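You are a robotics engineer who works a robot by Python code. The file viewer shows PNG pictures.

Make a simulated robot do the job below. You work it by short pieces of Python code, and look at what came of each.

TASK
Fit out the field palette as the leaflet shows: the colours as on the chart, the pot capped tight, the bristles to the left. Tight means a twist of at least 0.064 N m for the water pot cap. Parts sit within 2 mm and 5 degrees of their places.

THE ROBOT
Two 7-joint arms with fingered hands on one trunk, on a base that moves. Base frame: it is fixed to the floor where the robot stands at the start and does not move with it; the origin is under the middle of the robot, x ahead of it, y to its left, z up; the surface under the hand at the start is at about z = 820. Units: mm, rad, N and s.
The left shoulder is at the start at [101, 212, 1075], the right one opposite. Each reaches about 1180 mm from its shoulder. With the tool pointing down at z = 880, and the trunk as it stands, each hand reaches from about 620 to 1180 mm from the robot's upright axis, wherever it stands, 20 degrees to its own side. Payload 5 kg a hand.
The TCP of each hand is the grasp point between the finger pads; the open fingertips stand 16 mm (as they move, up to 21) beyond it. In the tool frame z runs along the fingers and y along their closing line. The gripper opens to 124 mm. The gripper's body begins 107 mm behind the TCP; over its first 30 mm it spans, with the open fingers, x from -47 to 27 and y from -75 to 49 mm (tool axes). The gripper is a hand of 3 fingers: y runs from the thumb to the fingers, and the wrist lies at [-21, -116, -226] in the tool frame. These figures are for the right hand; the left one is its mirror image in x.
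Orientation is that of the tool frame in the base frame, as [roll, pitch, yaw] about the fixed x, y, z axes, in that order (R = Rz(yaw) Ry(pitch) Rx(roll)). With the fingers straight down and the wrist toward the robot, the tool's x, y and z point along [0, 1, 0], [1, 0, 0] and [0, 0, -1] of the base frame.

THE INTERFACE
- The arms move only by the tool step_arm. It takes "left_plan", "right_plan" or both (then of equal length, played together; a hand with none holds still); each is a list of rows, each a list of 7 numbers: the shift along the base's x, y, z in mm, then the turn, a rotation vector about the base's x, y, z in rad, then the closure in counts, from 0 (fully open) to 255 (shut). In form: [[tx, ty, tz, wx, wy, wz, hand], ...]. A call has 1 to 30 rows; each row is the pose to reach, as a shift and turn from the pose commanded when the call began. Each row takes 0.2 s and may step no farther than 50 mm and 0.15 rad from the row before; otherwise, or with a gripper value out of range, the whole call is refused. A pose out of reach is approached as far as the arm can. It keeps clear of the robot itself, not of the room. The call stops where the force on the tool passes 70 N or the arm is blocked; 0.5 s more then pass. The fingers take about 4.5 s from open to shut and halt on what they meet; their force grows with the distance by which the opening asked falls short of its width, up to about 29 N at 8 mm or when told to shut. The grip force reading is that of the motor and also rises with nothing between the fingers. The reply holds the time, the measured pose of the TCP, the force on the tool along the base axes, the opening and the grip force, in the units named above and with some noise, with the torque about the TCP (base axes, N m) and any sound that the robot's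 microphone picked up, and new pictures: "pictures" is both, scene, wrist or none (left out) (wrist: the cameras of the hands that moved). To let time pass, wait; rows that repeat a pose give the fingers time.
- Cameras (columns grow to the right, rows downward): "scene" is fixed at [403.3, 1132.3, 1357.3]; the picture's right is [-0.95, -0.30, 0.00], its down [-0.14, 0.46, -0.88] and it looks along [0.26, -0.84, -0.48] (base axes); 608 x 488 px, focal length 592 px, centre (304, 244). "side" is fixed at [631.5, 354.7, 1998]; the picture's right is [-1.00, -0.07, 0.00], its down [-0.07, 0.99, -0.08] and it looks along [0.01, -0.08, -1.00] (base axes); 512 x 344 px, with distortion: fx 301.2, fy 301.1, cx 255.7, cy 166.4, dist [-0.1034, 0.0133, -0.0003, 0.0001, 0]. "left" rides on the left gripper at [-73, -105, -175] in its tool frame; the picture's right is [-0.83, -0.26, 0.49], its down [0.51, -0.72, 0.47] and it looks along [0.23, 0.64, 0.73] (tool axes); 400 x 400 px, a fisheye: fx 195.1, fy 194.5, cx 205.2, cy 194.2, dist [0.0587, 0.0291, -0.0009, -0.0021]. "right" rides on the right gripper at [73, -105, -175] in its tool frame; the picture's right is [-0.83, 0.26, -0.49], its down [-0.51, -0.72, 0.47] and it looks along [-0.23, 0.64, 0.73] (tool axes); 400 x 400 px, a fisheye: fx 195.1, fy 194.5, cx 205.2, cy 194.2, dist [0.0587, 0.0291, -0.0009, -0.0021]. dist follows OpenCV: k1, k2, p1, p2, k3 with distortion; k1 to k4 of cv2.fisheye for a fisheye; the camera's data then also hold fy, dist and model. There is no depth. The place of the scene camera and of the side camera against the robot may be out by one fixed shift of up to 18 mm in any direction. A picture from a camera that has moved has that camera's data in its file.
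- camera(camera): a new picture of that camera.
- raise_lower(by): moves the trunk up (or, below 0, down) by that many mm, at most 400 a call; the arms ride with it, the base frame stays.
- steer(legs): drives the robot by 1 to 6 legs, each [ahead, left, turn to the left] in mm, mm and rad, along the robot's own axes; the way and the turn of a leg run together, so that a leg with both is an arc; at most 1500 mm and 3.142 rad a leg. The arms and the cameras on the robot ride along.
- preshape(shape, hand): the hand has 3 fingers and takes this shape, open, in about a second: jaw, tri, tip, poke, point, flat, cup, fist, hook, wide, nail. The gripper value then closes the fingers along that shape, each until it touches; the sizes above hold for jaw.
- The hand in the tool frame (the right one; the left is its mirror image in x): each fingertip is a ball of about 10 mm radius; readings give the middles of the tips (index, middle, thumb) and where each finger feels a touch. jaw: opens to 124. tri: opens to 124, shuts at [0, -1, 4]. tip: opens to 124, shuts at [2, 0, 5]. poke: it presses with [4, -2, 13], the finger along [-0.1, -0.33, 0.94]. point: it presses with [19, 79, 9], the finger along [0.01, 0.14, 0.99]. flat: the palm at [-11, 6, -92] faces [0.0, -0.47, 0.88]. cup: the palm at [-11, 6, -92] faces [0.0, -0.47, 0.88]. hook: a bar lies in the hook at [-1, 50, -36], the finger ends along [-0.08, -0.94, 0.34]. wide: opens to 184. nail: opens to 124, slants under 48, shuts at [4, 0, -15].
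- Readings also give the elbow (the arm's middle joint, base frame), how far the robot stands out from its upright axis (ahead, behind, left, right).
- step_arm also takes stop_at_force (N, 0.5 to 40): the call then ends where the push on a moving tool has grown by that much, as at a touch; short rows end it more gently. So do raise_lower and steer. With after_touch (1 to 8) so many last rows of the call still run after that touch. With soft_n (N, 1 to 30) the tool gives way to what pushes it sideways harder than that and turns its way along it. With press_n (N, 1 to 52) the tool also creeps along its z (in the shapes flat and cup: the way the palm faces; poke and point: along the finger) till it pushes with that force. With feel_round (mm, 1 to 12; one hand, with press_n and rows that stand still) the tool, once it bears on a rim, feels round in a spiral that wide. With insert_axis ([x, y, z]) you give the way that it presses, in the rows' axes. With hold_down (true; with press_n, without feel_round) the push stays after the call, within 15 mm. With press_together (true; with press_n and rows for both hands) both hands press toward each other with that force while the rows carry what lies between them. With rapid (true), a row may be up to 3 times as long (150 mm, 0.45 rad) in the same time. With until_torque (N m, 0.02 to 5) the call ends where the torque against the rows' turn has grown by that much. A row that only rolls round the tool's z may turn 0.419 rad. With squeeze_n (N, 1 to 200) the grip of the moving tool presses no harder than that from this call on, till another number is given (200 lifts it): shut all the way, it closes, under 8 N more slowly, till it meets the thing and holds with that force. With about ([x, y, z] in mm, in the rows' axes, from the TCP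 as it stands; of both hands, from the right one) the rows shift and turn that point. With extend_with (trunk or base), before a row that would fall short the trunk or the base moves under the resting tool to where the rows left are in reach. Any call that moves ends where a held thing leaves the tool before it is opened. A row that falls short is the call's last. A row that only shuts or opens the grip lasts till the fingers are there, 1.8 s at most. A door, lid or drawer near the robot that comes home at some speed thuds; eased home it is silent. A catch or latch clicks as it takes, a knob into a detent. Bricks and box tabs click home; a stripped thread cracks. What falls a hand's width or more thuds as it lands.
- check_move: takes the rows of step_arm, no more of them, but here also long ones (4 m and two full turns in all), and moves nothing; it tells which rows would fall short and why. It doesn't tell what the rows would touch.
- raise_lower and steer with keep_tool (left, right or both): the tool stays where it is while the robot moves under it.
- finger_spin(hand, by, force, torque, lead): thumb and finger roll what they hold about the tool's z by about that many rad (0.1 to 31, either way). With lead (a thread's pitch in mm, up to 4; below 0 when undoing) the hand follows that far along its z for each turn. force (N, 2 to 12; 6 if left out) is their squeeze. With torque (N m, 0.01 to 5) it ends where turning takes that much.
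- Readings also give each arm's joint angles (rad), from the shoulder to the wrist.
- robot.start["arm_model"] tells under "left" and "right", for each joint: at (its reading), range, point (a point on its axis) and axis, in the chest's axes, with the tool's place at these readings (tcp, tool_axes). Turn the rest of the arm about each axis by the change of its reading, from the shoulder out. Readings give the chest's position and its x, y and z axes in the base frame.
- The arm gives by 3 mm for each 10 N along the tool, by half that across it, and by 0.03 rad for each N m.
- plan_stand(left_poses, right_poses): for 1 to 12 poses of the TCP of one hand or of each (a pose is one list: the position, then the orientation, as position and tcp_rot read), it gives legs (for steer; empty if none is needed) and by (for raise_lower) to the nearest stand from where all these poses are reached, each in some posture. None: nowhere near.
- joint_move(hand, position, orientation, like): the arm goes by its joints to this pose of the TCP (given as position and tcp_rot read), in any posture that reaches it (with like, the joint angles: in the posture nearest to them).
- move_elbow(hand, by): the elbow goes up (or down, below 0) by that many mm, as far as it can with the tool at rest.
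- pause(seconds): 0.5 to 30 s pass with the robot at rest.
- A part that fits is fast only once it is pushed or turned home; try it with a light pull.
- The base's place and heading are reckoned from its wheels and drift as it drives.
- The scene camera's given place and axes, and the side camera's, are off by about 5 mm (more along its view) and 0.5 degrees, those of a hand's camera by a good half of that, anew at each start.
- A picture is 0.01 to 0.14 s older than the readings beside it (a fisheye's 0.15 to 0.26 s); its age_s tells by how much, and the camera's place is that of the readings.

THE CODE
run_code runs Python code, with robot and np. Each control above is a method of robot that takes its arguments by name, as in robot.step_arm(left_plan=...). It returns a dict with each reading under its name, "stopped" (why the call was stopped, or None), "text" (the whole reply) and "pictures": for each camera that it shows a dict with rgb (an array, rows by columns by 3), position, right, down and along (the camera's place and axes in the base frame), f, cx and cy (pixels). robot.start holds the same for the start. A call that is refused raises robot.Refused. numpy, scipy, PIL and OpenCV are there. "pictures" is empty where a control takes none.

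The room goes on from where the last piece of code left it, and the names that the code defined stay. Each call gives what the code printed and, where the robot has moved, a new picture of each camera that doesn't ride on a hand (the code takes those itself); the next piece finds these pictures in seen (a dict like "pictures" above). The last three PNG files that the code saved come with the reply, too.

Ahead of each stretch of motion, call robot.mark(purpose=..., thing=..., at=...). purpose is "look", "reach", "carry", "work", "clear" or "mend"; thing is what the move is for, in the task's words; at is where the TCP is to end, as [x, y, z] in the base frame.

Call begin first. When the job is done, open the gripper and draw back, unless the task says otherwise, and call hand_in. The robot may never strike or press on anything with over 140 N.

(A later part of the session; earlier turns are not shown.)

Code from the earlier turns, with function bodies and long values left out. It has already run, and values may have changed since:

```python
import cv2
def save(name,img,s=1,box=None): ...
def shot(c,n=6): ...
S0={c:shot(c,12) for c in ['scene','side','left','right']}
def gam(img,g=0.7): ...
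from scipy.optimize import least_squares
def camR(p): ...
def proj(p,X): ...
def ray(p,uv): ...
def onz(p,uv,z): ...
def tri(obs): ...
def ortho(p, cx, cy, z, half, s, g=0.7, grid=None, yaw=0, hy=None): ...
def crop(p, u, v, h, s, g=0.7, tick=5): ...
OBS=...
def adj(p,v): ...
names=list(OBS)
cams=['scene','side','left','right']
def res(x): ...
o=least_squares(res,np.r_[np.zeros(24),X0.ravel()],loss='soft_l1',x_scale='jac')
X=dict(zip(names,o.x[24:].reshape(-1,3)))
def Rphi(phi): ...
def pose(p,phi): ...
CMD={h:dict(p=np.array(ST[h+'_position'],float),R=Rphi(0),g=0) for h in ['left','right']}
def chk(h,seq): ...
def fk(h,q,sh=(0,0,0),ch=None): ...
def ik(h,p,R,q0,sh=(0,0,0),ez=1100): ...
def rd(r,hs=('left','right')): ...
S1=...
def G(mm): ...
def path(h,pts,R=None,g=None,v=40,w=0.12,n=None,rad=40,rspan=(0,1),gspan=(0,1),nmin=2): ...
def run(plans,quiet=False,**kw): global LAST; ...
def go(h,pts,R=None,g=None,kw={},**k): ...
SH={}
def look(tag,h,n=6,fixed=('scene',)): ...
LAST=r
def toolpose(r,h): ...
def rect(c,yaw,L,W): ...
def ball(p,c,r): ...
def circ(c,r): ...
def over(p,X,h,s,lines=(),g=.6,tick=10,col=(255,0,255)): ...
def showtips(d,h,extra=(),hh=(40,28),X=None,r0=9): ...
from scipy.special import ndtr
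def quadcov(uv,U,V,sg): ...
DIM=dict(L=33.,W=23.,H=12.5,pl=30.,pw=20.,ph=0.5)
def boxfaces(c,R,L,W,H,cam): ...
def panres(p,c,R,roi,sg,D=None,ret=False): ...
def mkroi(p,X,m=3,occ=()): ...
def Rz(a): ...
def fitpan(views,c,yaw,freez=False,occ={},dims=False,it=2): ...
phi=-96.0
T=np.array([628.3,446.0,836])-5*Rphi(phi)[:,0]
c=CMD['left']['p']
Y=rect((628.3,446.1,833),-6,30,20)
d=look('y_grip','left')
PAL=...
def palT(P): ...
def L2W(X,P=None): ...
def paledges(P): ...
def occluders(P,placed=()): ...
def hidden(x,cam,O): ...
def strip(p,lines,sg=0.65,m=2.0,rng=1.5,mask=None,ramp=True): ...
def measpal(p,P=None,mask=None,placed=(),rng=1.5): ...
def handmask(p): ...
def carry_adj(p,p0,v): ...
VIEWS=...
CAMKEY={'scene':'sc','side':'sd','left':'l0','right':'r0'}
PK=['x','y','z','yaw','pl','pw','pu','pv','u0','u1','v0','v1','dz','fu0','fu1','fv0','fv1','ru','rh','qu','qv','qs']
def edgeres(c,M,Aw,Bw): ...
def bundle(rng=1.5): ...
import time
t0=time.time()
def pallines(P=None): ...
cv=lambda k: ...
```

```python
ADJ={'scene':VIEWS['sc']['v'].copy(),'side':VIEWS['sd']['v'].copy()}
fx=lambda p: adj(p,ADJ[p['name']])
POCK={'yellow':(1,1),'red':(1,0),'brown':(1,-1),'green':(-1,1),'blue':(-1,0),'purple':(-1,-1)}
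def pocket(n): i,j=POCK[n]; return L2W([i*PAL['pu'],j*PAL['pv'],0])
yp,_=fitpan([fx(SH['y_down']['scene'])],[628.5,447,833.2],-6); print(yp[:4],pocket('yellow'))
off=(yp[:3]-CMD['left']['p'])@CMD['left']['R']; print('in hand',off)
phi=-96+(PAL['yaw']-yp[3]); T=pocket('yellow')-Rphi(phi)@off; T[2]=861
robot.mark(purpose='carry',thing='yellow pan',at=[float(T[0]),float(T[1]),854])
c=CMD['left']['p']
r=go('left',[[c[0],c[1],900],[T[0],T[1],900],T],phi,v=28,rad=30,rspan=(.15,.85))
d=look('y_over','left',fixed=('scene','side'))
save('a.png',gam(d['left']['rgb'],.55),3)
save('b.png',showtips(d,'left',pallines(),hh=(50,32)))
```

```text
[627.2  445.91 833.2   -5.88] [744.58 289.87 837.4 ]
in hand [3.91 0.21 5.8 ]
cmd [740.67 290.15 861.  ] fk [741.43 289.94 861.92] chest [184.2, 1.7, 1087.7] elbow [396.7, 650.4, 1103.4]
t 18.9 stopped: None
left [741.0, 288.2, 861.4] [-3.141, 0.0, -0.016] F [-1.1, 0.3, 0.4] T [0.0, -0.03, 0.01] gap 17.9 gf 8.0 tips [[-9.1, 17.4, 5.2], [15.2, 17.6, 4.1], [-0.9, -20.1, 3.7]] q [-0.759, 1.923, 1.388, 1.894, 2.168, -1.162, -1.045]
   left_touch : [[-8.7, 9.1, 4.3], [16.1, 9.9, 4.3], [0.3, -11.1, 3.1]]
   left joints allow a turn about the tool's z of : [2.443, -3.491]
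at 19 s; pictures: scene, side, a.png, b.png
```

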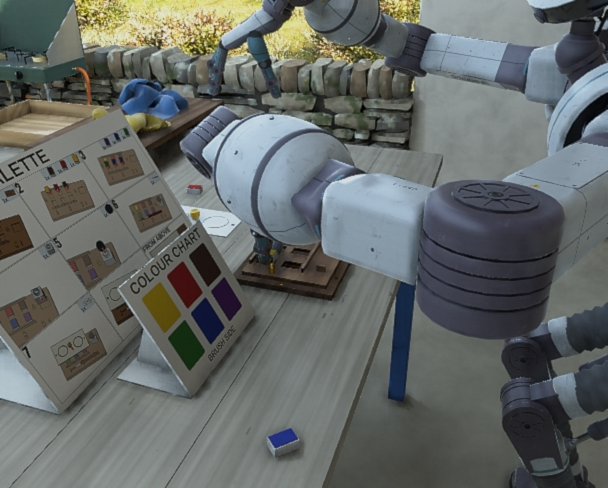

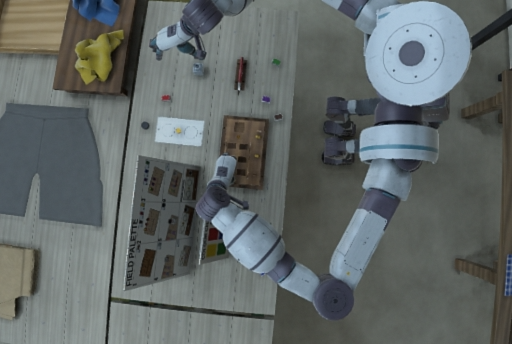

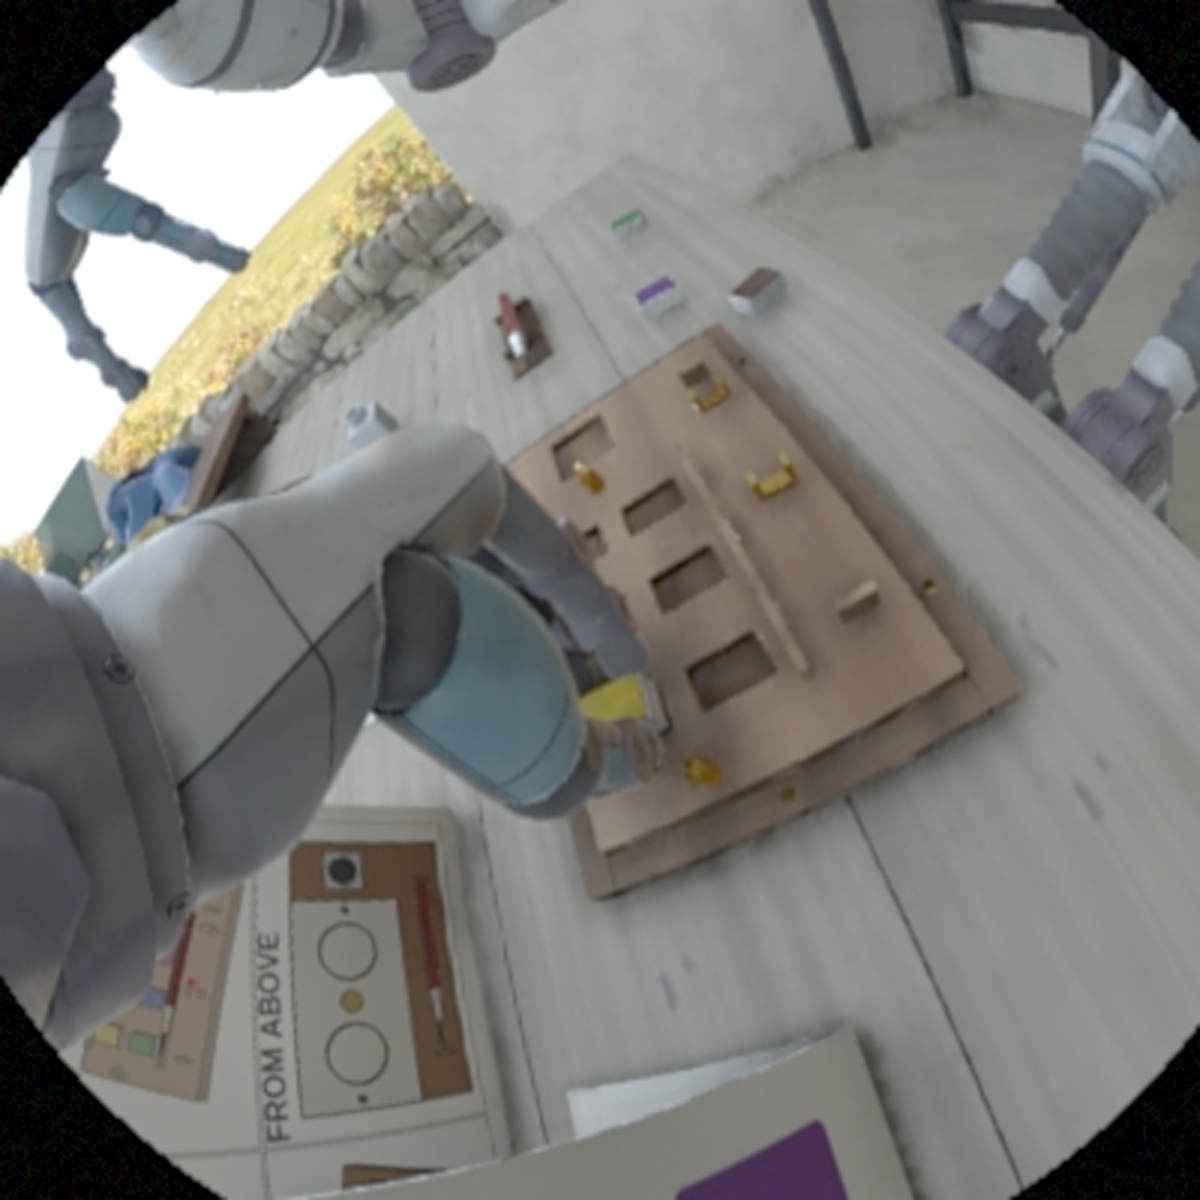

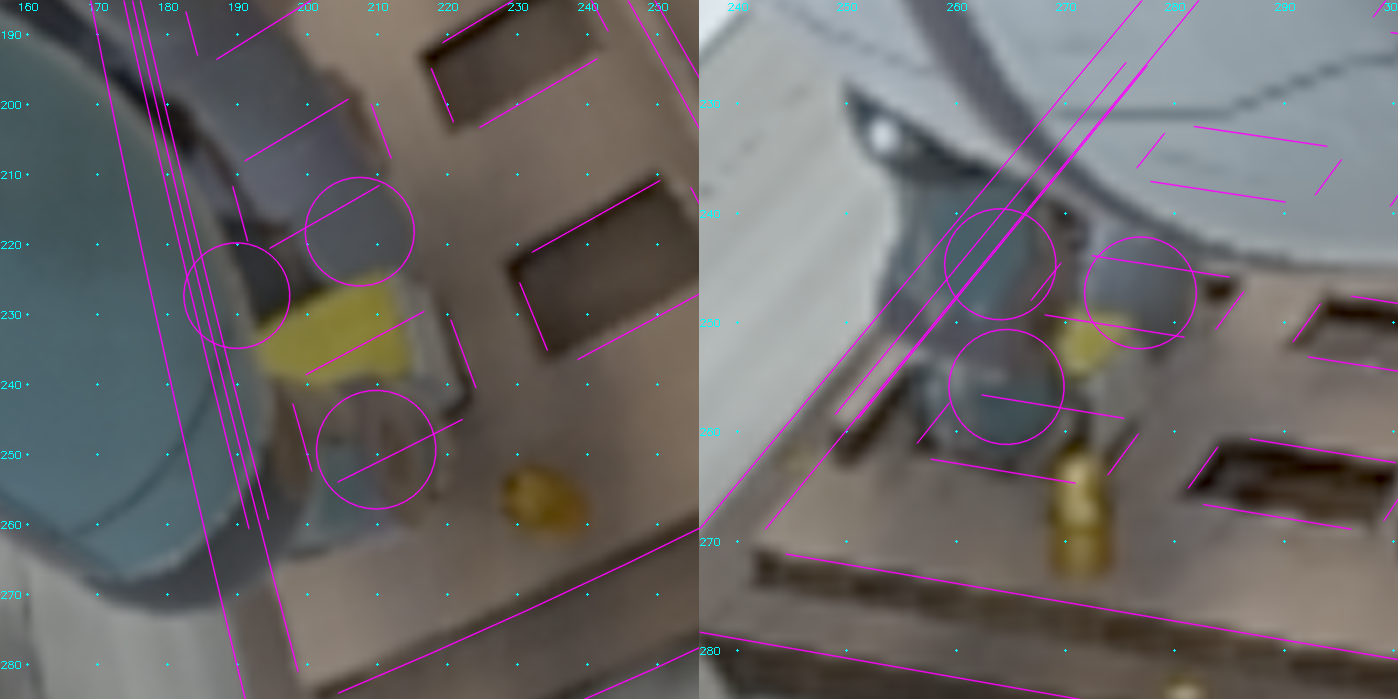

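```python
def polymask(polys,shape=(400,400)):
    m=np.zeros(shape,np.uint8)
    for q in polys: cv2.fillPoly(m,[np.round(np.array(q)).astype(np.int32)],1)
    return m>0
HL=[(0,180),(70,160),(140,138),(163,140),(172,156),(190,170),(218,215),(224,240),(223,262),(200,268),(185,276),(160,272),(125,245),(100,290),(0,360)]
VIEWS['l2']=dict(p=d['left'],v=np.zeros(6),s=(2.5,.005),mask=polymask([HL]))
bundle(2.0); bundle()
ADJ={'scene':VIEWS['sc']['v'].copy(),'side':VIEWS['sd']['v'].copy()}
L=cv('l2'); sc=fx(d['scene'])
occL=[[(150,200),(190,215),(194,236),(200,239),(212,236),(217,241),(224,250),(224,280),(150,280)]]
occS=[[(250,235),(272,235),(272,248),(270,252),(271,260),(275,262),(275,275),(262,275),(259,258),(250,255)]]
for views,oc,fz in (([L],{0:occL},False),([sc],{0:occS},False),([L,sc],{0:occL,1:occS},True),([L,sc],{0:occL,1:occS},False)):
    x,e=fitpan(views,pocket('yellow')*[1,1,0]+[0,0,855.2],PAL['yaw'],fz,occ=oc); print(x[:3]-pocket('yellow'),x[3]-PAL['yaw'],x[4:6],e)
def panlines(c,yaw,R=None):
    return [rect(c,yaw,DIM['pl'],DIM['pw']),rect(np.array(c)-[0,0,13],yaw,32,22)]
pk=[rect(pocket('yellow'),PAL['yaw'],33,23)]
save('a.png',np.hstack([over(L,x[:3]-[0,0,8],25,14,panlines(x[:3],x[3])+pk),over(sc,x[:3]-[0,0,8],17.5,20,panlines(x[:3],x[3])+pk)]))
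# leaflet, rectified
def plane(p,O,ex,ey,w,h,s,g=.6):
    A,B=np.meshgrid((np.arange(int(w*s))+.5)/s,(np.arange(int(h*s))+.5)/s)
    uv=proj(p,np.array(O)+A[...,None]*ex+B[...,None]*ey).astype(np.float32)
    return gam(np.clip(cv2.remap(p['f32'],uv[...,0],uv[...,1],cv2.INTER_CUBIC),0,255),g)
ey=np.array([852-1006,3,820-1082.5]); ey/=np.linalg.norm(ey); ex=np.array([-.017,-1,0])
save('b.png',plane(L,np.array([1006,275,1082.5])-ex*200+ey*110,ex,ey,200,195,6))
save('c.png',ortho(L,700,210,837.5,90,5,hy=140,grid=20))
```

```text
sc 61 med 0.52 [ 5.6  -4.96  4.85] [ 0.16 -0.34 -0.09]
sd 72 med 0.62 [ 2.08 -5.9  -3.18] [ 0.25 -0.11  0.16]
l0 66 med 0.54 [-0.58  1.46 -0.35] [-0.09  0.24  0.16]
r0 21 med 0.53 [ 0.36 -2.99  0.62] [-0.04 -0.08  0.01]
l1 71 med 0.56 [ 0.69  0.61 -0.88] [0.02 0.31 0.02]
l2 33 med 1.76 [-1.11  0.89 -1.4 ] [-0.26 -0.14 -0.09]
{'x': 721.1, 'y': 239.85, 'z': 837.48, 'yaw': -0.95, 'pl': 32.36, 'pw': 21.54, 'pu': 22.89, 'pv': 49.44, 'dep': 5.0, 'u0': -98.1, 'u1': 51.76, 'v0': -154.88, 'v1': 94.48, 'dz': 6.92, 'fu0': -112.77, 'fu1': 66.89, 'fv0': -169.28, 'fv1': 109.51, 'fz': 18.0, 'ru': 45.95, 'rw': 4.0, 'rh': 8.23, 'rv': 70.0, 'qu': 0.27, 'qv': -124.33, 'qs': 37.53, 'qd': 5.0}
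sc 65 med 0.5 [ 5.27 -7.25  2.67] [ 0.12 -0.36 -0.07]
sd 74 med 0.64 [ 2.6  -4.73 -4.93] [ 0.16 -0.06  0.19]
l0 64 med 0.4 [-0.65  1.02 -0.5 ] [-0.1   0.27  0.19]
r0 21 med 0.49 [ 0.02 -3.12  0.  ] [-0.05 -0.07  0.05]
l1 69 med 0.44 [ 0.9   0.47 -1.21] [-0.02  0.37  0.03]
l2 37 med 1.17 [-0.59  1.43  2.36] [ 0.12  0.13 -0.2 ]
{'x': 720.63, 'y': 239.58, 'z': 837.32, 'yaw': -0.92, 'pl': 32.2, 'pw': 21.57, 'pu': 22.76, 'pv': 49.64, 'dep': 5.0, 'u0': -97.95, 'u1': 51.6, 'v0': -154.88, 'v1': 94.32, 'dz': 6.71, 'fu0': -112.59, 'fu1': 66.66, 'fv0': -169.29, 'fv1': 109.2, 'fz': 18.0, 'ru': 45.81, 'rw': 4.0, 'rh': 8.0, 'rv': 70.0, 'qu': 0.16, 'qv': -124.44, 'qs': 37.66, 'qd': 5.0}
[ 0.7  -0.23 17.88] -2.2114701619062602 [ 0.9 32. ] 5.043480136192479
[ 1.64 -2.55 17.88] -1.0663955604682314 [ 0.57 32.  ] 9.66624585275133
[ 0.01  1.26 20.2 ] -1.9224813789960071 [0.91 0.57] 6.776069334374956
[ 0.94 -0.46 17.88] -1.6660707034556264 [1.01 0.89] 7.008867785518469
at 19 s; pictures: a.png, b.png, c.png
```

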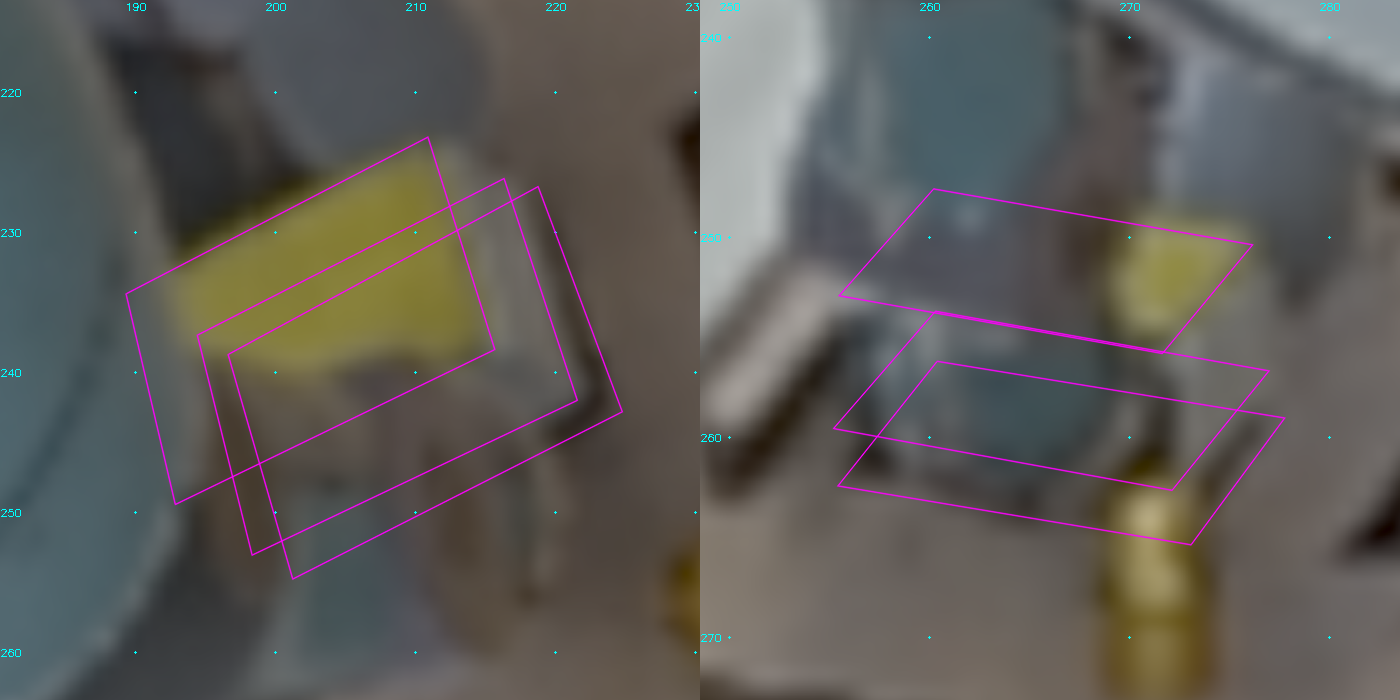

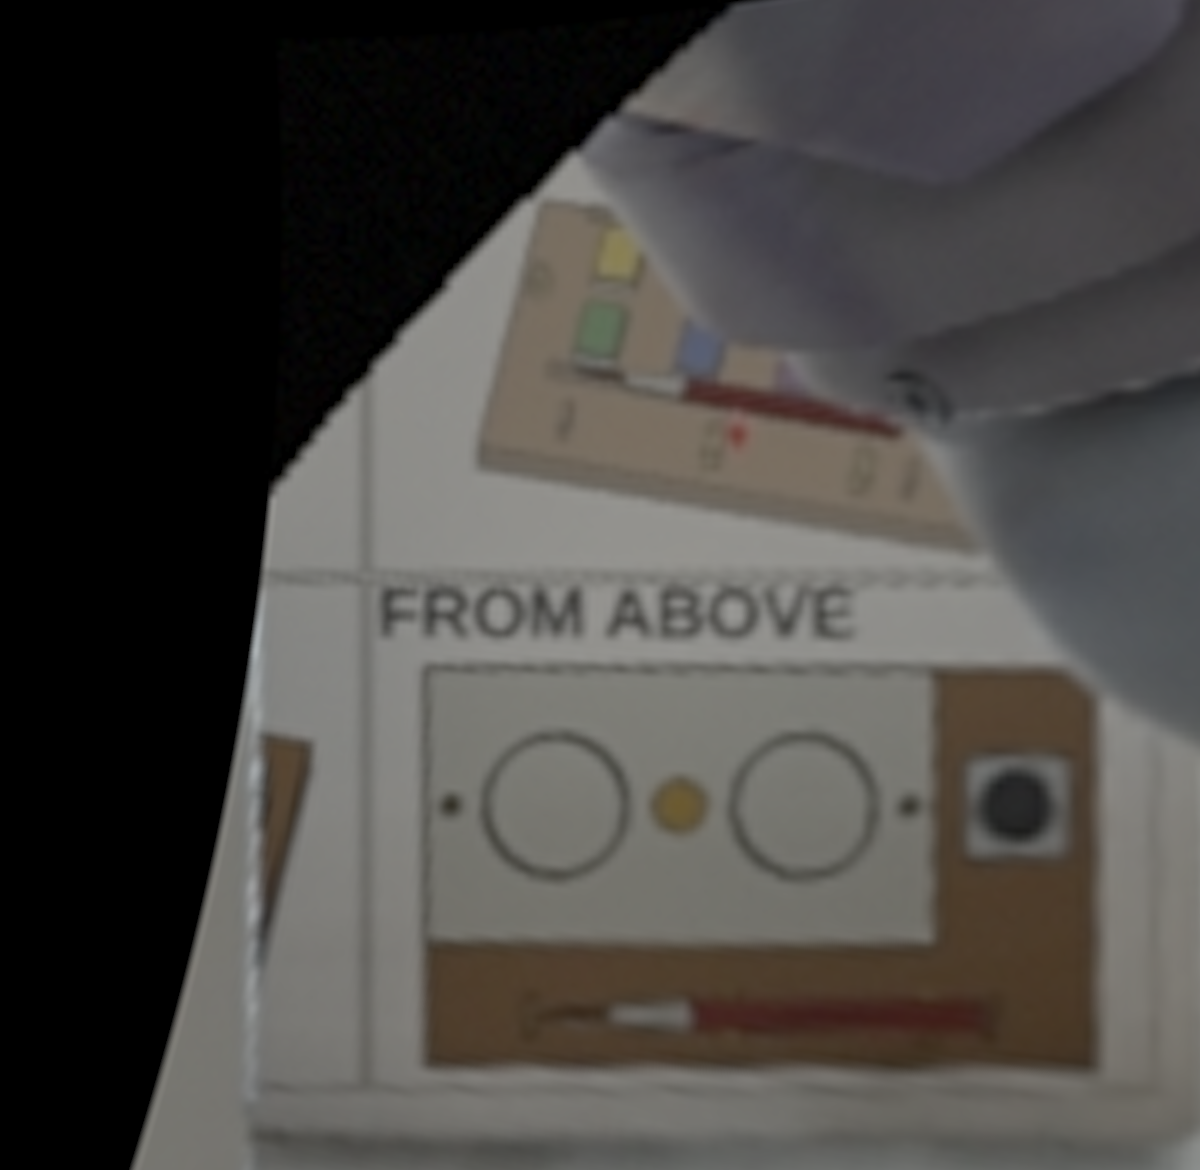

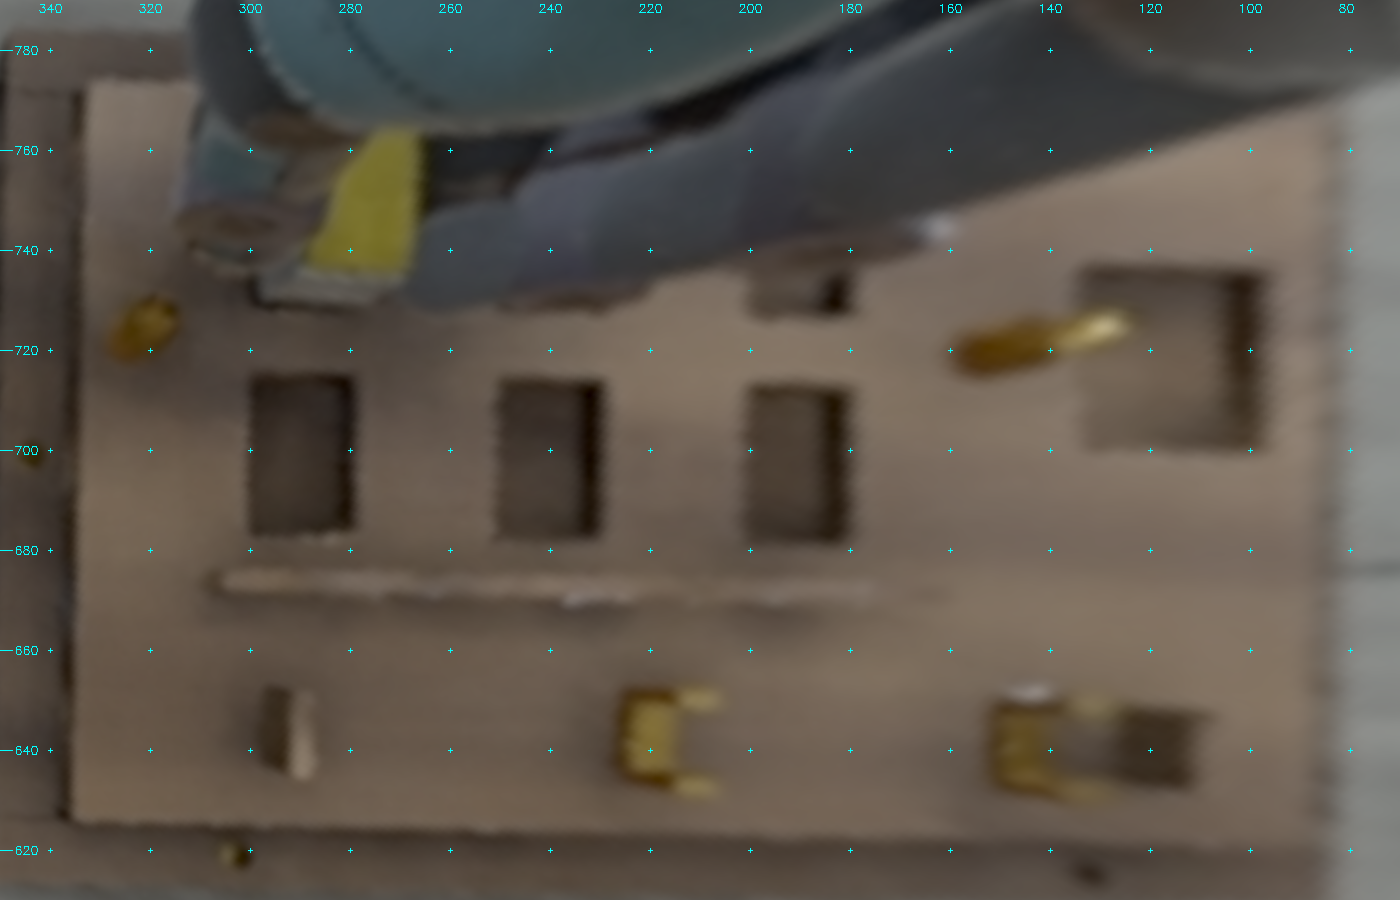

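```python
def gn(f,x0,it=8,eps=None,c=2.0,nprior=0):
    x=np.array(x0,float); eps=np.full(len(x),1e-5) if eps is None else eps
    for k in range(it):
        r=f(x)
        if k in (0,1,4): J=np.stack([(f(x+eps[i]*np.eye(len(x))[i])-r)/eps[i] for i in range(len(x))],1)
        dx=np.zeros(len(x))
        for j in range(8):
            cc=c*(1+(8-j)*(k==0)); w=1/(1+((r+J@dx)/cc)**2)
            if nprior: w[-nprior:]=1
            Hs=J.T@(J*w[:,None]); dx=-np.linalg.solve(Hs+1e-9*np.eye(len(x)),J.T@(w*r))
        x+=dx
    return x,np.linalg.inv(Hs+1e-9*np.eye(len(x)))
def bundle(rng=1.5,quiet=False):
    ks=list(VIEWS)
    for k in ks:
        V=VIEWS[k]; V['M']=measpal(adj(V['p'],V['v']),mask=V.get('mask'),placed=V.get('placed',()),rng=rng)
    x0=np.r_[np.concatenate([VIEWS[k]['v'] for k in ks]),[PAL[k] for k in PK],np.array([X[n] for n in names]).ravel()]; n1=6*len(ks); n2=n1+len(PK)
    idx={c:[i for i,n in enumerate(names) if c in OBS[n]] for c in cams}; ob={c:np.array([OBS[names[i]][c] for i in idx[c]]) for c in cams}
    def f(x,det=False):
        P=dict(PAL); P.update(zip(PK,x[n1:n2])); A,B,_,_=paledges(P); Aw,Bw=L2W(A,P),L2W(B,P); r=[]; pr=[]; C={}
        for i,k in enumerate(ks):
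            V=VIEWS[k]; v=x[6*i:6*i+6]; C[k]=adj(V['p'],v); e=edgeres(C[k],V['M'],Aw,Bw); r+=[e]; pr+=[v[:3]/V['s'][0],v[3:]/V['s'][1]]
            if det: print(k,len(e),'med',np.median(np.abs(e)).round(2),v[:3],np.degrees(v[3:]))
        Xp=x[n2:].reshape(-1,3)
        for c in cams: r.append(((proj(C[CAMKEY[c]],Xp[idx[c]])-ob[c])/.4).ravel())
        pr.append((x[n1:n2]-x0[n1:n2])/5)
        zs=Xp[[names.index(n) for n in ['red','purple','brown','yellow','green','blue']],2]; pr.append((zs-833.2)/.4)
        return np.concatenate(r+pr)
    x,_=gn(f,x0,5,nprior=n2+6); f(x,not quiet)
    for i,k in enumerate(ks): VIEWS[k]['v']=x[6*i:6*i+6]
    PAL.update(zip(PK,x[n1:n2])); X.update(zip(names,x[n2:].reshape(-1,3)))
    ADJ.update(scene=VIEWS['sc']['v'].copy(),side=VIEWS['sd']['v'].copy())
    if not quiet: print({k:round(float(v),2) for k,v in PAL.items()})
bundle(quiet=True);bundle(quiet=True);bundle(1.0);bundle(1.0)
def showM(p,M,X_,h,s):
    im=over(p,X_,h,s,pallines(),tick=0); u,v=proj(p,X_) if len(X_)==3 else X_
    for m in M:
        q=((m[1]-[u-h,v-h])*s).astype(int); cv2.circle(im,tuple(map(int,q)),2,(0,255,0),-1); cv2.putText(im,'%.1f'%m[4],(int(q[0])+3,int(q[1])),0,.4,(255,255,0))
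    return im
L=cv('l2'); sc=fx(d['scene'])
save('a.png',showM(L,VIEWS['l2']['M'],(255,205),100,7))
for views,oc,fz in (([L],{0:occL},False),([sc],{0:occS},False),([L,sc],{0:occL,1:occS},True),([L,sc],{0:occL,1:occS},False)):
    x,e=fitpan(views,pocket('yellow')*[1,1,0]+[0,0,855.2],PAL['yaw'],fz,occ=oc); print(x[:3]-pocket('yellow'),x[3]-PAL['yaw'],x[4:6],e)
save('b.png',np.hstack([crop(SH[k]['left'],205,236,22,11) for k in ['y_down2','y_grip','y_over']]))
```

```text
sc 63 med 0.54 [ 6.53 -7.13  2.13] [ 0.1  -0.37 -0.12]
sd 71 med 0.66 [ 2.9  -5.18 -5.27] [ 0.19 -0.07  0.14]
l0 65 med 0.42 [-0.33  1.07 -0.36] [-0.07  0.26  0.14]
r0 21 med 0.46 [-0.2  -2.16 -0.41] [-0.16 -0.12 -0.01]
l1 73 med 0.49 [ 1.41  0.41 -1.17] [ 0.    0.38 -0.01]
l2 42 med 0.68 [-1.5   1.47  3.77] [0.27 0.14 0.02]
{'x': 720.92, 'y': 239.52, 'z': 837.22, 'yaw': -0.97, 'pl': 32.51, 'pw': 21.58, 'pu': 22.97, 'pv': 49.69, 'dep': 5.0, 'u0': -97.84, 'u1': 51.64, 'v0': -154.74, 'v1': 94.54, 'dz': 6.36, 'fu0': -112.48, 'fu1': 66.61, 'fv0': -169.08, 'fv1': 109.31, 'fz': 18.0, 'ru': 45.69, 'rw': 4.0, 'rh': 8.17, 'rv': 70.0, 'qu': 0.3, 'qv': -124.34, 'qs': 37.62, 'qd': 5.0}
sc 63 med 0.5 [ 6.71 -7.2   1.73] [ 0.09 -0.37 -0.13]
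sd 71 med 0.62 [ 3.53 -5.2  -5.11] [ 0.19 -0.04  0.14]
l0 65 med 0.5 [-0.22  1.17 -0.4 ] [-0.08  0.27  0.14]
r0 21 med 0.41 [-0.21 -2.3  -0.49] [-0.13 -0.13 -0.  ]
l1 73 med 0.41 [ 1.49  0.39 -1.03] [ 0.02  0.38 -0.02]
l2 40 med 0.56 [-1.71  1.51  3.86] [0.28 0.09 0.03]
{'x': 720.95, 'y': 239.55, 'z': 837.19, 'yaw': -0.97, 'pl': 32.49, 'pw': 21.58, 'pu': 22.98, 'pv': 49.7, 'dep': 5.0, 'u0': -97.84, 'u1': 51.63, 'v0': -154.75, 'v1': 94.57, 'dz': 6.32, 'fu0': -112.46, 'fu1': 66.58, 'fv0': -169.09, 'fv1': 109.35, 'fz': 18.0, 'ru': 45.67, 'rw': 4.0, 'rh': 8.16, 'rv': 70.0, 'qu': 0.28, 'qv': -124.35, 'qs': 37.7, 'qd': 5.0}
[-0.02 -0.09 18.01] -1.9967741237723864 [ 0.9 32. ] 5.035017969000447
[ 1.45 -2.28 18.01] -1.051925712371129 [ 0.57 32.  ] 9.663755510449793
[-0.45  1.36 20.24] -1.8971812643763477 [0.95 0.57] 6.780809853256405
[ 0.48 -0.33 18.01] -1.4624877877955766 [1.05 0.8 ] 7.0640716711669675
at 19 s; pictures: a.png, b.png
```

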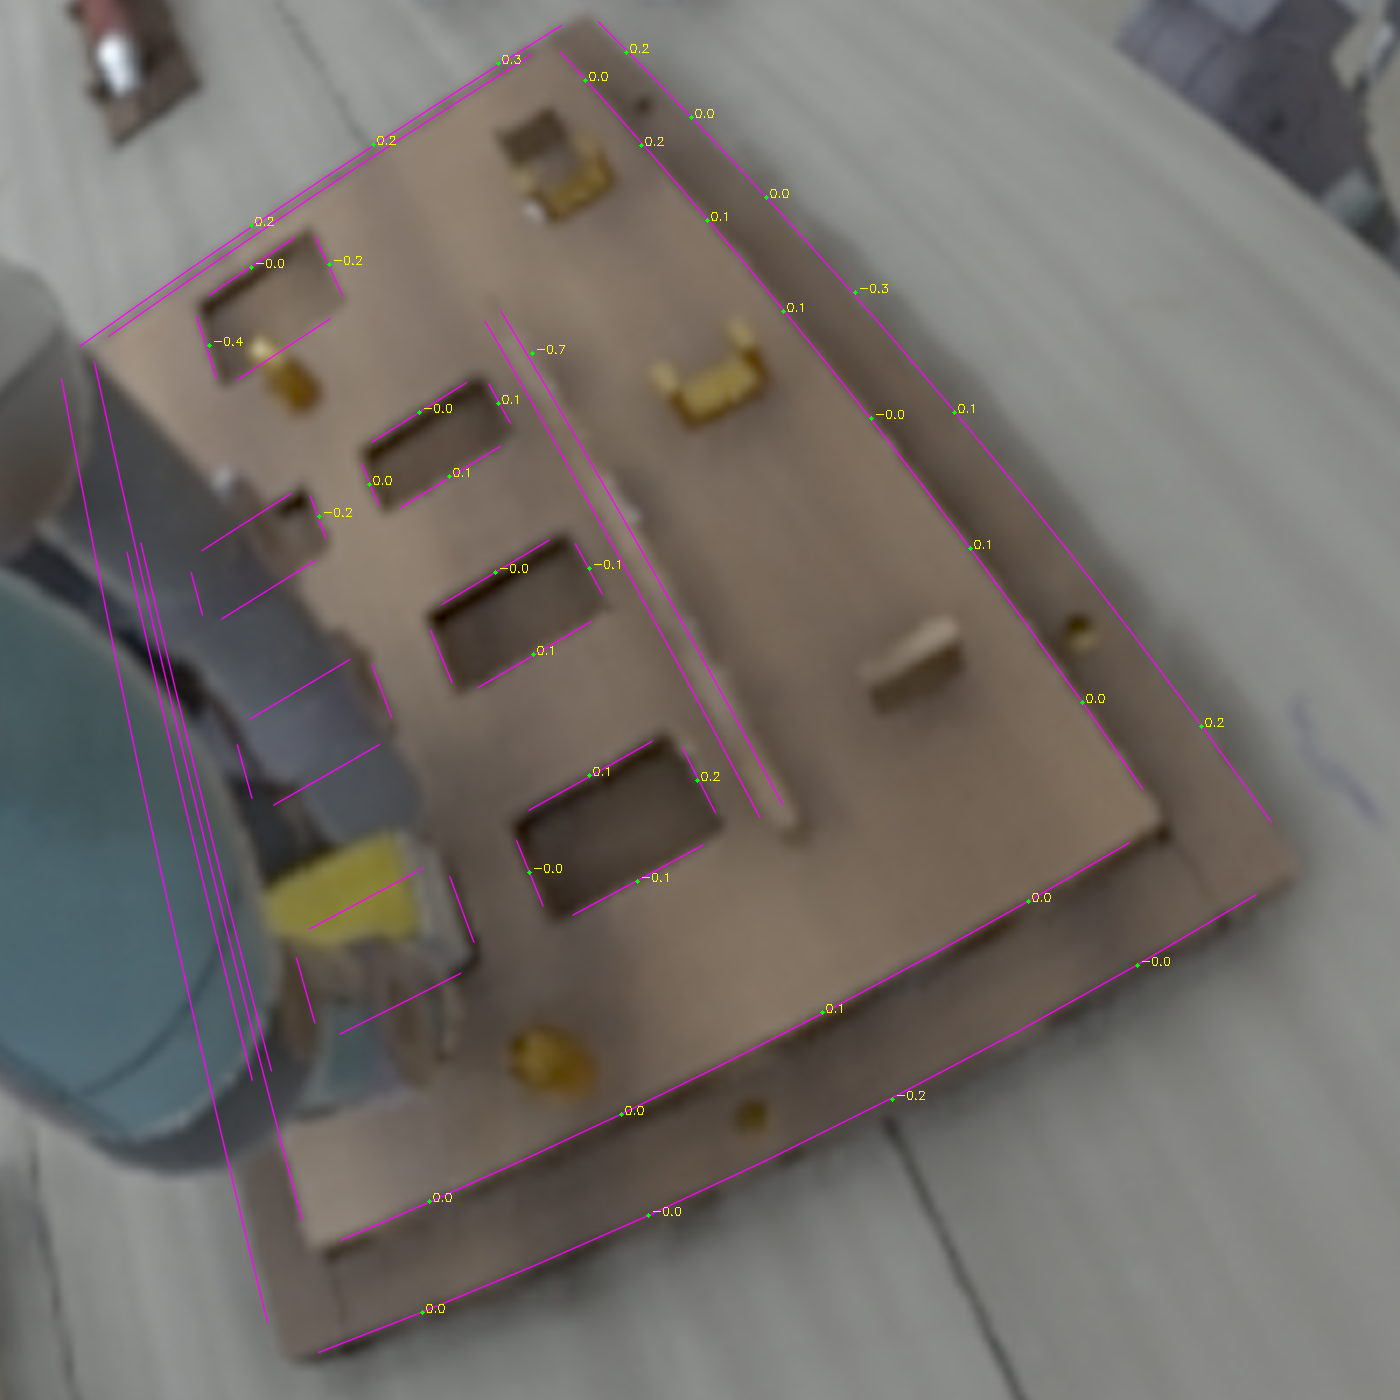

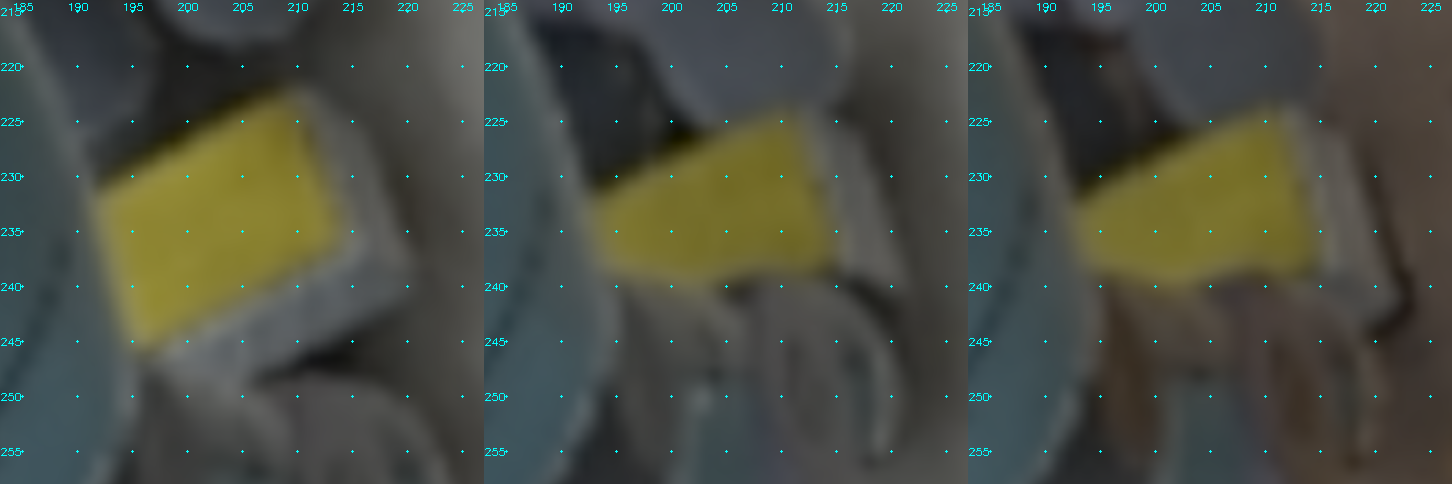

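```python
occ0=[[(150,200),(190,215),(196,248),(224,248),(224,280),(150,280)]]
print(fitpan([SH['y_down2']['left']],[628,445,833.2],-6,occ={0:occ0})[0][:4],fitpan([SH['y_grip']['left']],[628,445,833.2],-6,occ={0:occL})[0][:4])
rows=[[-0.1,0.1,-0.8*k,0,0,np.radians(0.9),255] for k in range(1,13)]
r=run({'left':rows},stop_at_force=2.5)
d=look('y_in','left')
def locate(p,v0=None,mask=None,placed=(),s=(2.5,.005),rngs=(2.5,1.5,1.0,1.0),quiet=False):
    v=np.zeros(6) if v0 is None else np.array(v0,float); v0=v.copy()
    for rng in rngs:
        M=measpal(adj(p,v),mask=mask,placed=placed,rng=rng); A,B,_,_=paledges(PAL); Aw,Bw=L2W(A),L2W(B)
        f=lambda v: np.r_[edgeres(adj(p,v),M,Aw,Bw),(v-v0)[:3]/s[0],(v-v0)[3:]/s[1]]
        v,_=gn(f,v,5,nprior=6)
    if not quiet: print('locate',len(M),np.median(np.abs(f(v)[:-6])).round(2),v[:3],np.degrees(v[3:]))
    q=adj(p,v); q['M']=M; return q
HE={}
def sethe(q,h):
    p,R=q['cmd']; HE[h]=((q['position']-p)@R,camR(q)@R); print('hand-eye',HE[h][0])
def bycmd(q,cmd=None):
    p,R=cmd or q['cmd']; t,Rc=HE[q['name']]; q=dict(q); q['position']=p+R@t; q['right'],q['down'],q['along']=Rc@R.T; return q
sethe(cv('l2'),'left')
L=locate(bycmd(d['left']),mask=polymask([HL])); sc=fx(d['scene']); print('camera moved',L['position']-cv('l2')['position'])
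for z in (13,11):
    x,e=fitpan([L],pocket('yellow')+[0,0,z],PAL['yaw'],occ={0:occL}); print(x[:3]-pocket('yellow'),x[3]-PAL['yaw'],e)
pk=[rect(pocket('yellow'),PAL['yaw'],32.6,22)]
save('a.png',np.hstack([over(L,x[:3]-[0,0,8],25,14,pk),over(sc,x[:3]-[0,0,8],17.5,20,pk)]))
```

```text
[627.8  444.93 833.2   -6.61] [628.32 443.01 833.2   -8.51]
cmd [741.2 289.  856.4] fk [740.94 289.11 856.89] chest [183.7, 0.8, 1087.2] elbow [395.1, 652.4, 1097.5]
t 21.2 stopped: stopped in row 9 (left hand): the force on the tool changed by as much as was asked; the commanded pose now lies on the row's line, as far along as the tool got
left [741.2, 289.0, 856.4] [3.141, -0.001, -0.003] F [-0.4, 0.1, -0.1] T [-0.01, 0.01, 0.0] gap 17.8 gf 8.2 tips [[-9.1, 17.4, 5.2], [15.2, 17.6, 4.1], [-0.7, -19.4, 2.5]] q [-0.787, 1.918, 1.412, 1.899, 2.152, -1.155, -1.033]
   left_touch : [[-9.7, 9.5, 4.8], [16.6, 9.7, 4.2], [-0.7, -11.1, 3.3]]
   left joints allow a turn about the tool's z of : [2.443, -3.491]
   stopped in row 9 (left hand) : the force on the tool changed by as much as was asked; the commanded pose now lies on the row's line, as far along as the tool got
hand-eye [ -74.7  -104.95 -177.76]
locate 43 0.84 [ 0.24  1.68 -1.07] [ 0.03  0.11 -0.24]
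camera moved [-1.11 -0.55 -5.81]
[-0.55  0.6  13.  ] 0.20953731810597842 4.593974972429998
[ 0.16 -0.65 11.  ] 0.028292528667422046 4.47450558908775
at 21 s; pictures: scene, side, a.png
```

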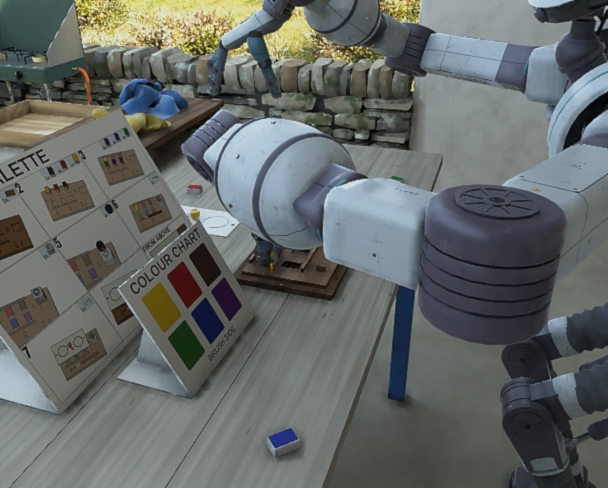

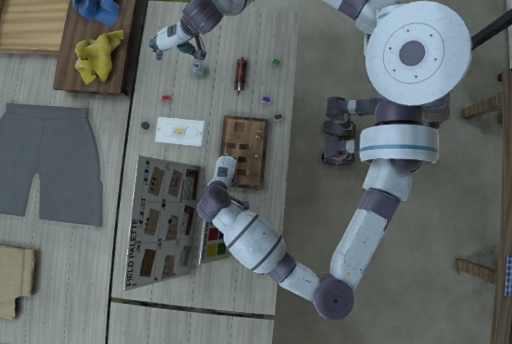

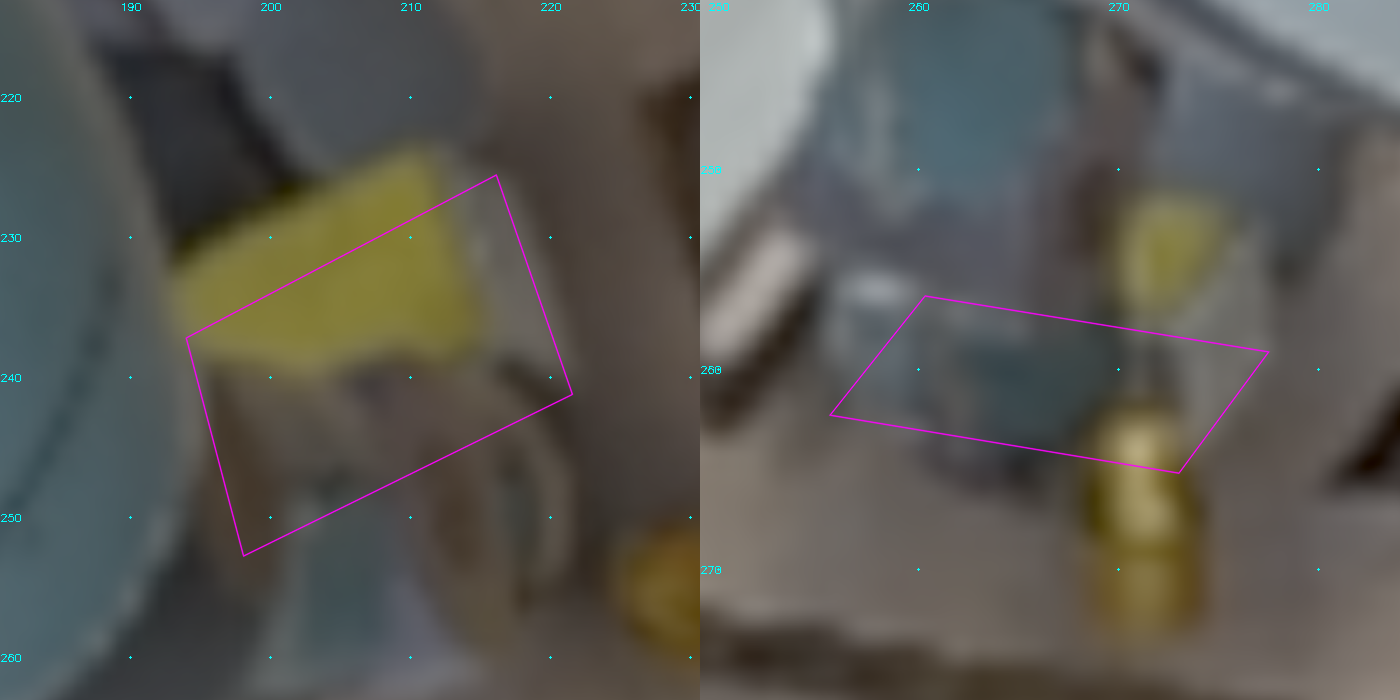

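```python
robot.mark(purpose='work',thing='yellow pan',at=[741,289.5,853])
r=run({'left':[[0,0,0,0,0,0,255]]*5},press_n=6,feel_round=2)
d=look('y_in2','left')
L=locate(bycmd(d['left']),mask=polymask([HL])); sc=fx(d['scene']); print('camera moved',L['position']-cv('l2')['position'])
for z in (13,11):
    x,e=fitpan([L],pocket('yellow')+[0,0,z],PAL['yaw'],occ={0:occL}); print(x[:3]-pocket('yellow'),x[3]-PAL['yaw'],e)
save('a.png',np.hstack([over(L,x[:3]-[0,0,8],25,14,pk),over(sc,x[:3]-[0,0,8],17.5,20,pk)]))
```

```text
cmd [740.7 290.4 855.8] fk [740.23 290.46 855.26] chest [183.6, 0.5, 1087.1] elbow [397.1, 647.0, 1104.2]
t 38.0 stopped: None
left [740.7, 290.4, 855.8] [-3.134, 0.011, -0.001] F [1.0, -1.1, -0.2] T [-0.06, 0.0, 0.03] gap 16.0 gf 8.4 tips [[-7.7, 16.9, 5.0], [15.5, 19.1, 5.0], [0.1, -19.2, 3.9]] q [-0.747, 1.925, 1.361, 1.894, 2.162, -1.154, -1.033]
   left_mean force : [0.4, -0.48, 3.24]
   left_touch : [[-8.2, 9.5, 5.0], [16.1, 10.6, 5.1], [0.1, -11.8, 3.4]]
   right_mean force : [0.04, 0.0, -0.05]
   left joints allow a turn about the tool's z of : [2.443, -3.491]
   the left tool went since the first touch : [-0.8, 0.8, -0.3]
locate 44 0.79 [ 2.19 -1.89  0.97] [ 0.68  0.63 -0.21]
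camera moved [ 0.33 -2.71 -4.37]
[-0.63  0.44 13.  ] -0.9834576279923279 4.909947381736295
[ 0.02 -0.74 11.  ] -1.1056519043420932 4.904941243827756
at 38 s; pictures: scene, side, a.png
```

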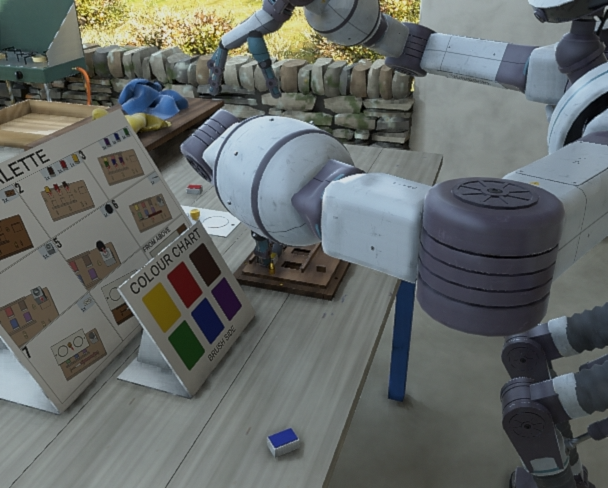

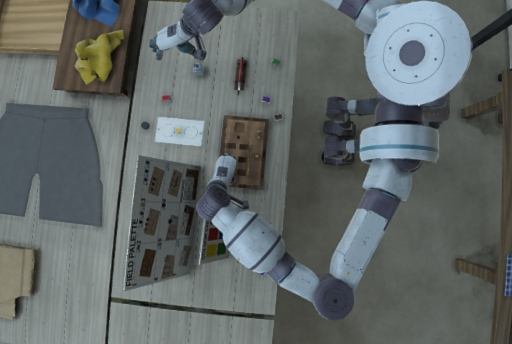

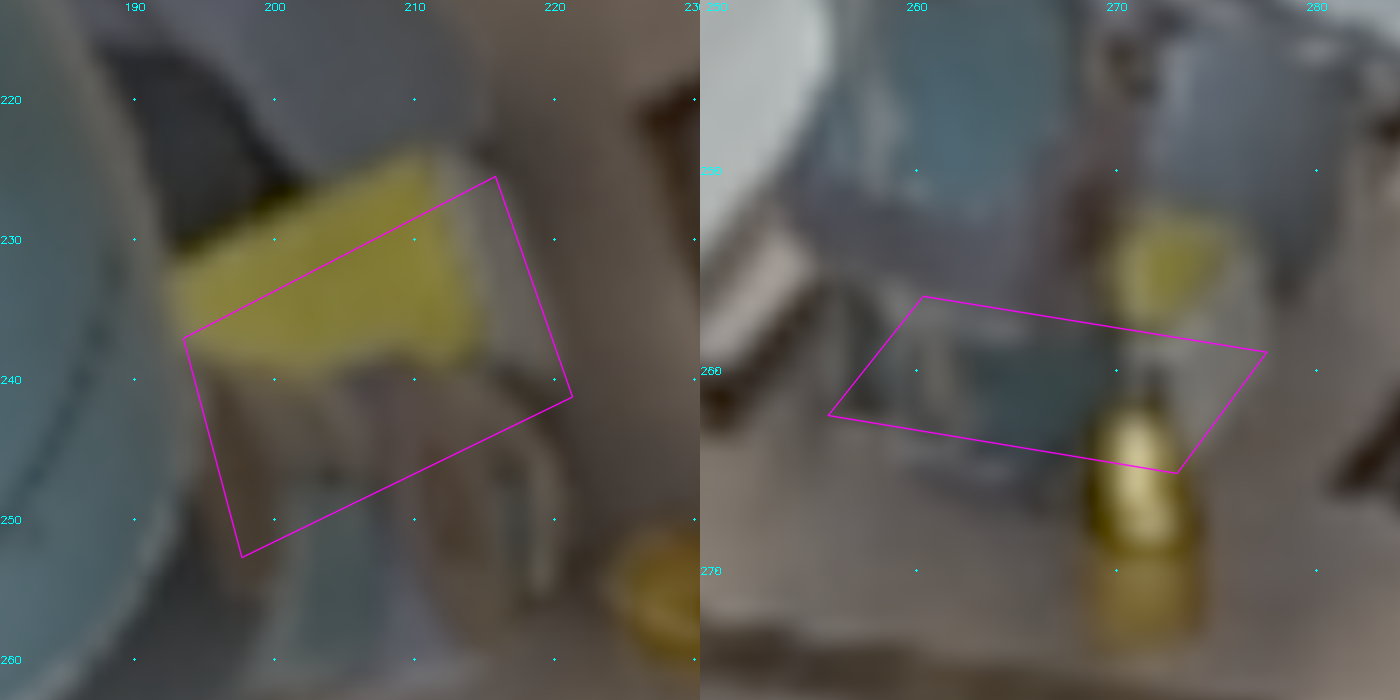

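```python
print(LAST['text'][-400:])
Lprev=L
robot.mark(purpose='carry',thing='yellow pan',at=[741.3,290,854])
r=run({'left':[[0.3,-.2,1.0,0,0,0.004,255],[0.65,-.45,1.0,0,0,0.008,255]]})
d=look('y_in3','left')
L=locate(bycmd(d['left']),mask=polymask([HL])); sc=fx(d['scene'])
def tcp_of(q):
    t,Rc=HE[q['name']]; R=camR(q).T@Rc; return q['position']-R@t,R
def rep(q):
    p,R=tcp_of(q); print('tcp by camera',p,'tilt',np.degrees(R[:2,2]),'phi',np.degrees(np.arctan2(R[1,1],R[0,1])).round(2)); return p,R
rep(cv('l2')); rep(locate(bycmd(SH['y_in']['left']),mask=polymask([HL]))); rep(Lprev); rep(L)
for z in (14,13):
    x,e=fitpan([L],pocket('yellow')+[0,0,z],PAL['yaw'],occ={0:occL}); print(x[:3]-pocket('yellow'),x[3]-PAL['yaw'],e)
save('a.png',np.hstack([over(L,x[:3]-[0,0,8],25,14,pk),over(sc,x[:3]-[0,0,8],17.5,20,pk)]))
save('b.png',np.hstack([crop(SH[k]['left'],205,236,22,11,g=.45,tick=0) for k in ['y_over','y_in2','y_in3']]))
```

```text
17.5, -447.9, 1074.4]
left joints allow a turn about the tool's z of: [2.443, -3.491]
the left tool went since the first touch: [-0.8, 0.8, -0.3]
trunk travel left (down, up): [-264.0, 299.0]
robot x, y, heading: [94.2, -1.8, 0.002]
stands out: [922.0, 299.0, 732.0, 540.0]
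chest position: [183.6, 0.5, 1087.1]
chest axes: [[0.8021, 0.0014, -0.5972], [-0.0016, 1.0, 0.0003], [0.5972, 0.0008, 0.8021]]
cmd [741.35 289.95 856.8 ] fk [741.06 290.87 855.85] chest [183.7, 0.9, 1087.2] elbow [396.4, 651.0, 1104.5]
t 38.7 stopped: None
left [741.9, 291.1, 856.5] [-3.132, 0.011, -0.001] F [0.2, -0.3, 0.6] T [-0.01, 0.01, 0.02] gap 16.0 gf 7.8 tips [[-7.7, 16.9, 5.0], [15.5, 19.1, 5.0], [0.1, -19.2, 3.9]] q [-0.745, 1.927, 1.36, 1.892, 2.162, -1.155, -1.031]
   left_touch : [[-7.8, 9.8, 4.1], [15.6, 10.6, 5.0], [0.1, -10.5, 3.7]]
   left joints allow a turn about the tool's z of : [2.443, -3.491]
locate 44 0.9 [ 2.08 -0.9   1.26] [ 0.78  0.55 -0.69]
tcp by camera [740.67 290.15 861.  ] tilt [ 0. -0.] phi -91.1
locate 43 0.84 [ 0.24  1.68 -1.07] [ 0.03  0.11 -0.24]
tcp by camera [740.64 290.45 855.13] tilt [-0.06 -0.01] phi -90.41
tcp by camera [740.56 290.36 854.74] tilt [-0.57  0.64] phi -90.38
tcp by camera [740.47 290.59 855.94] tilt [-0.48  0.75] phi -90.41
[-0.7  0.6 14. ] -0.7959476461665937 4.824098215466659
[-0.37  0.01 13.  ] -0.8627741591467939 4.818400578520397
at 39 s; pictures: scene, side, a.png, b.png
```

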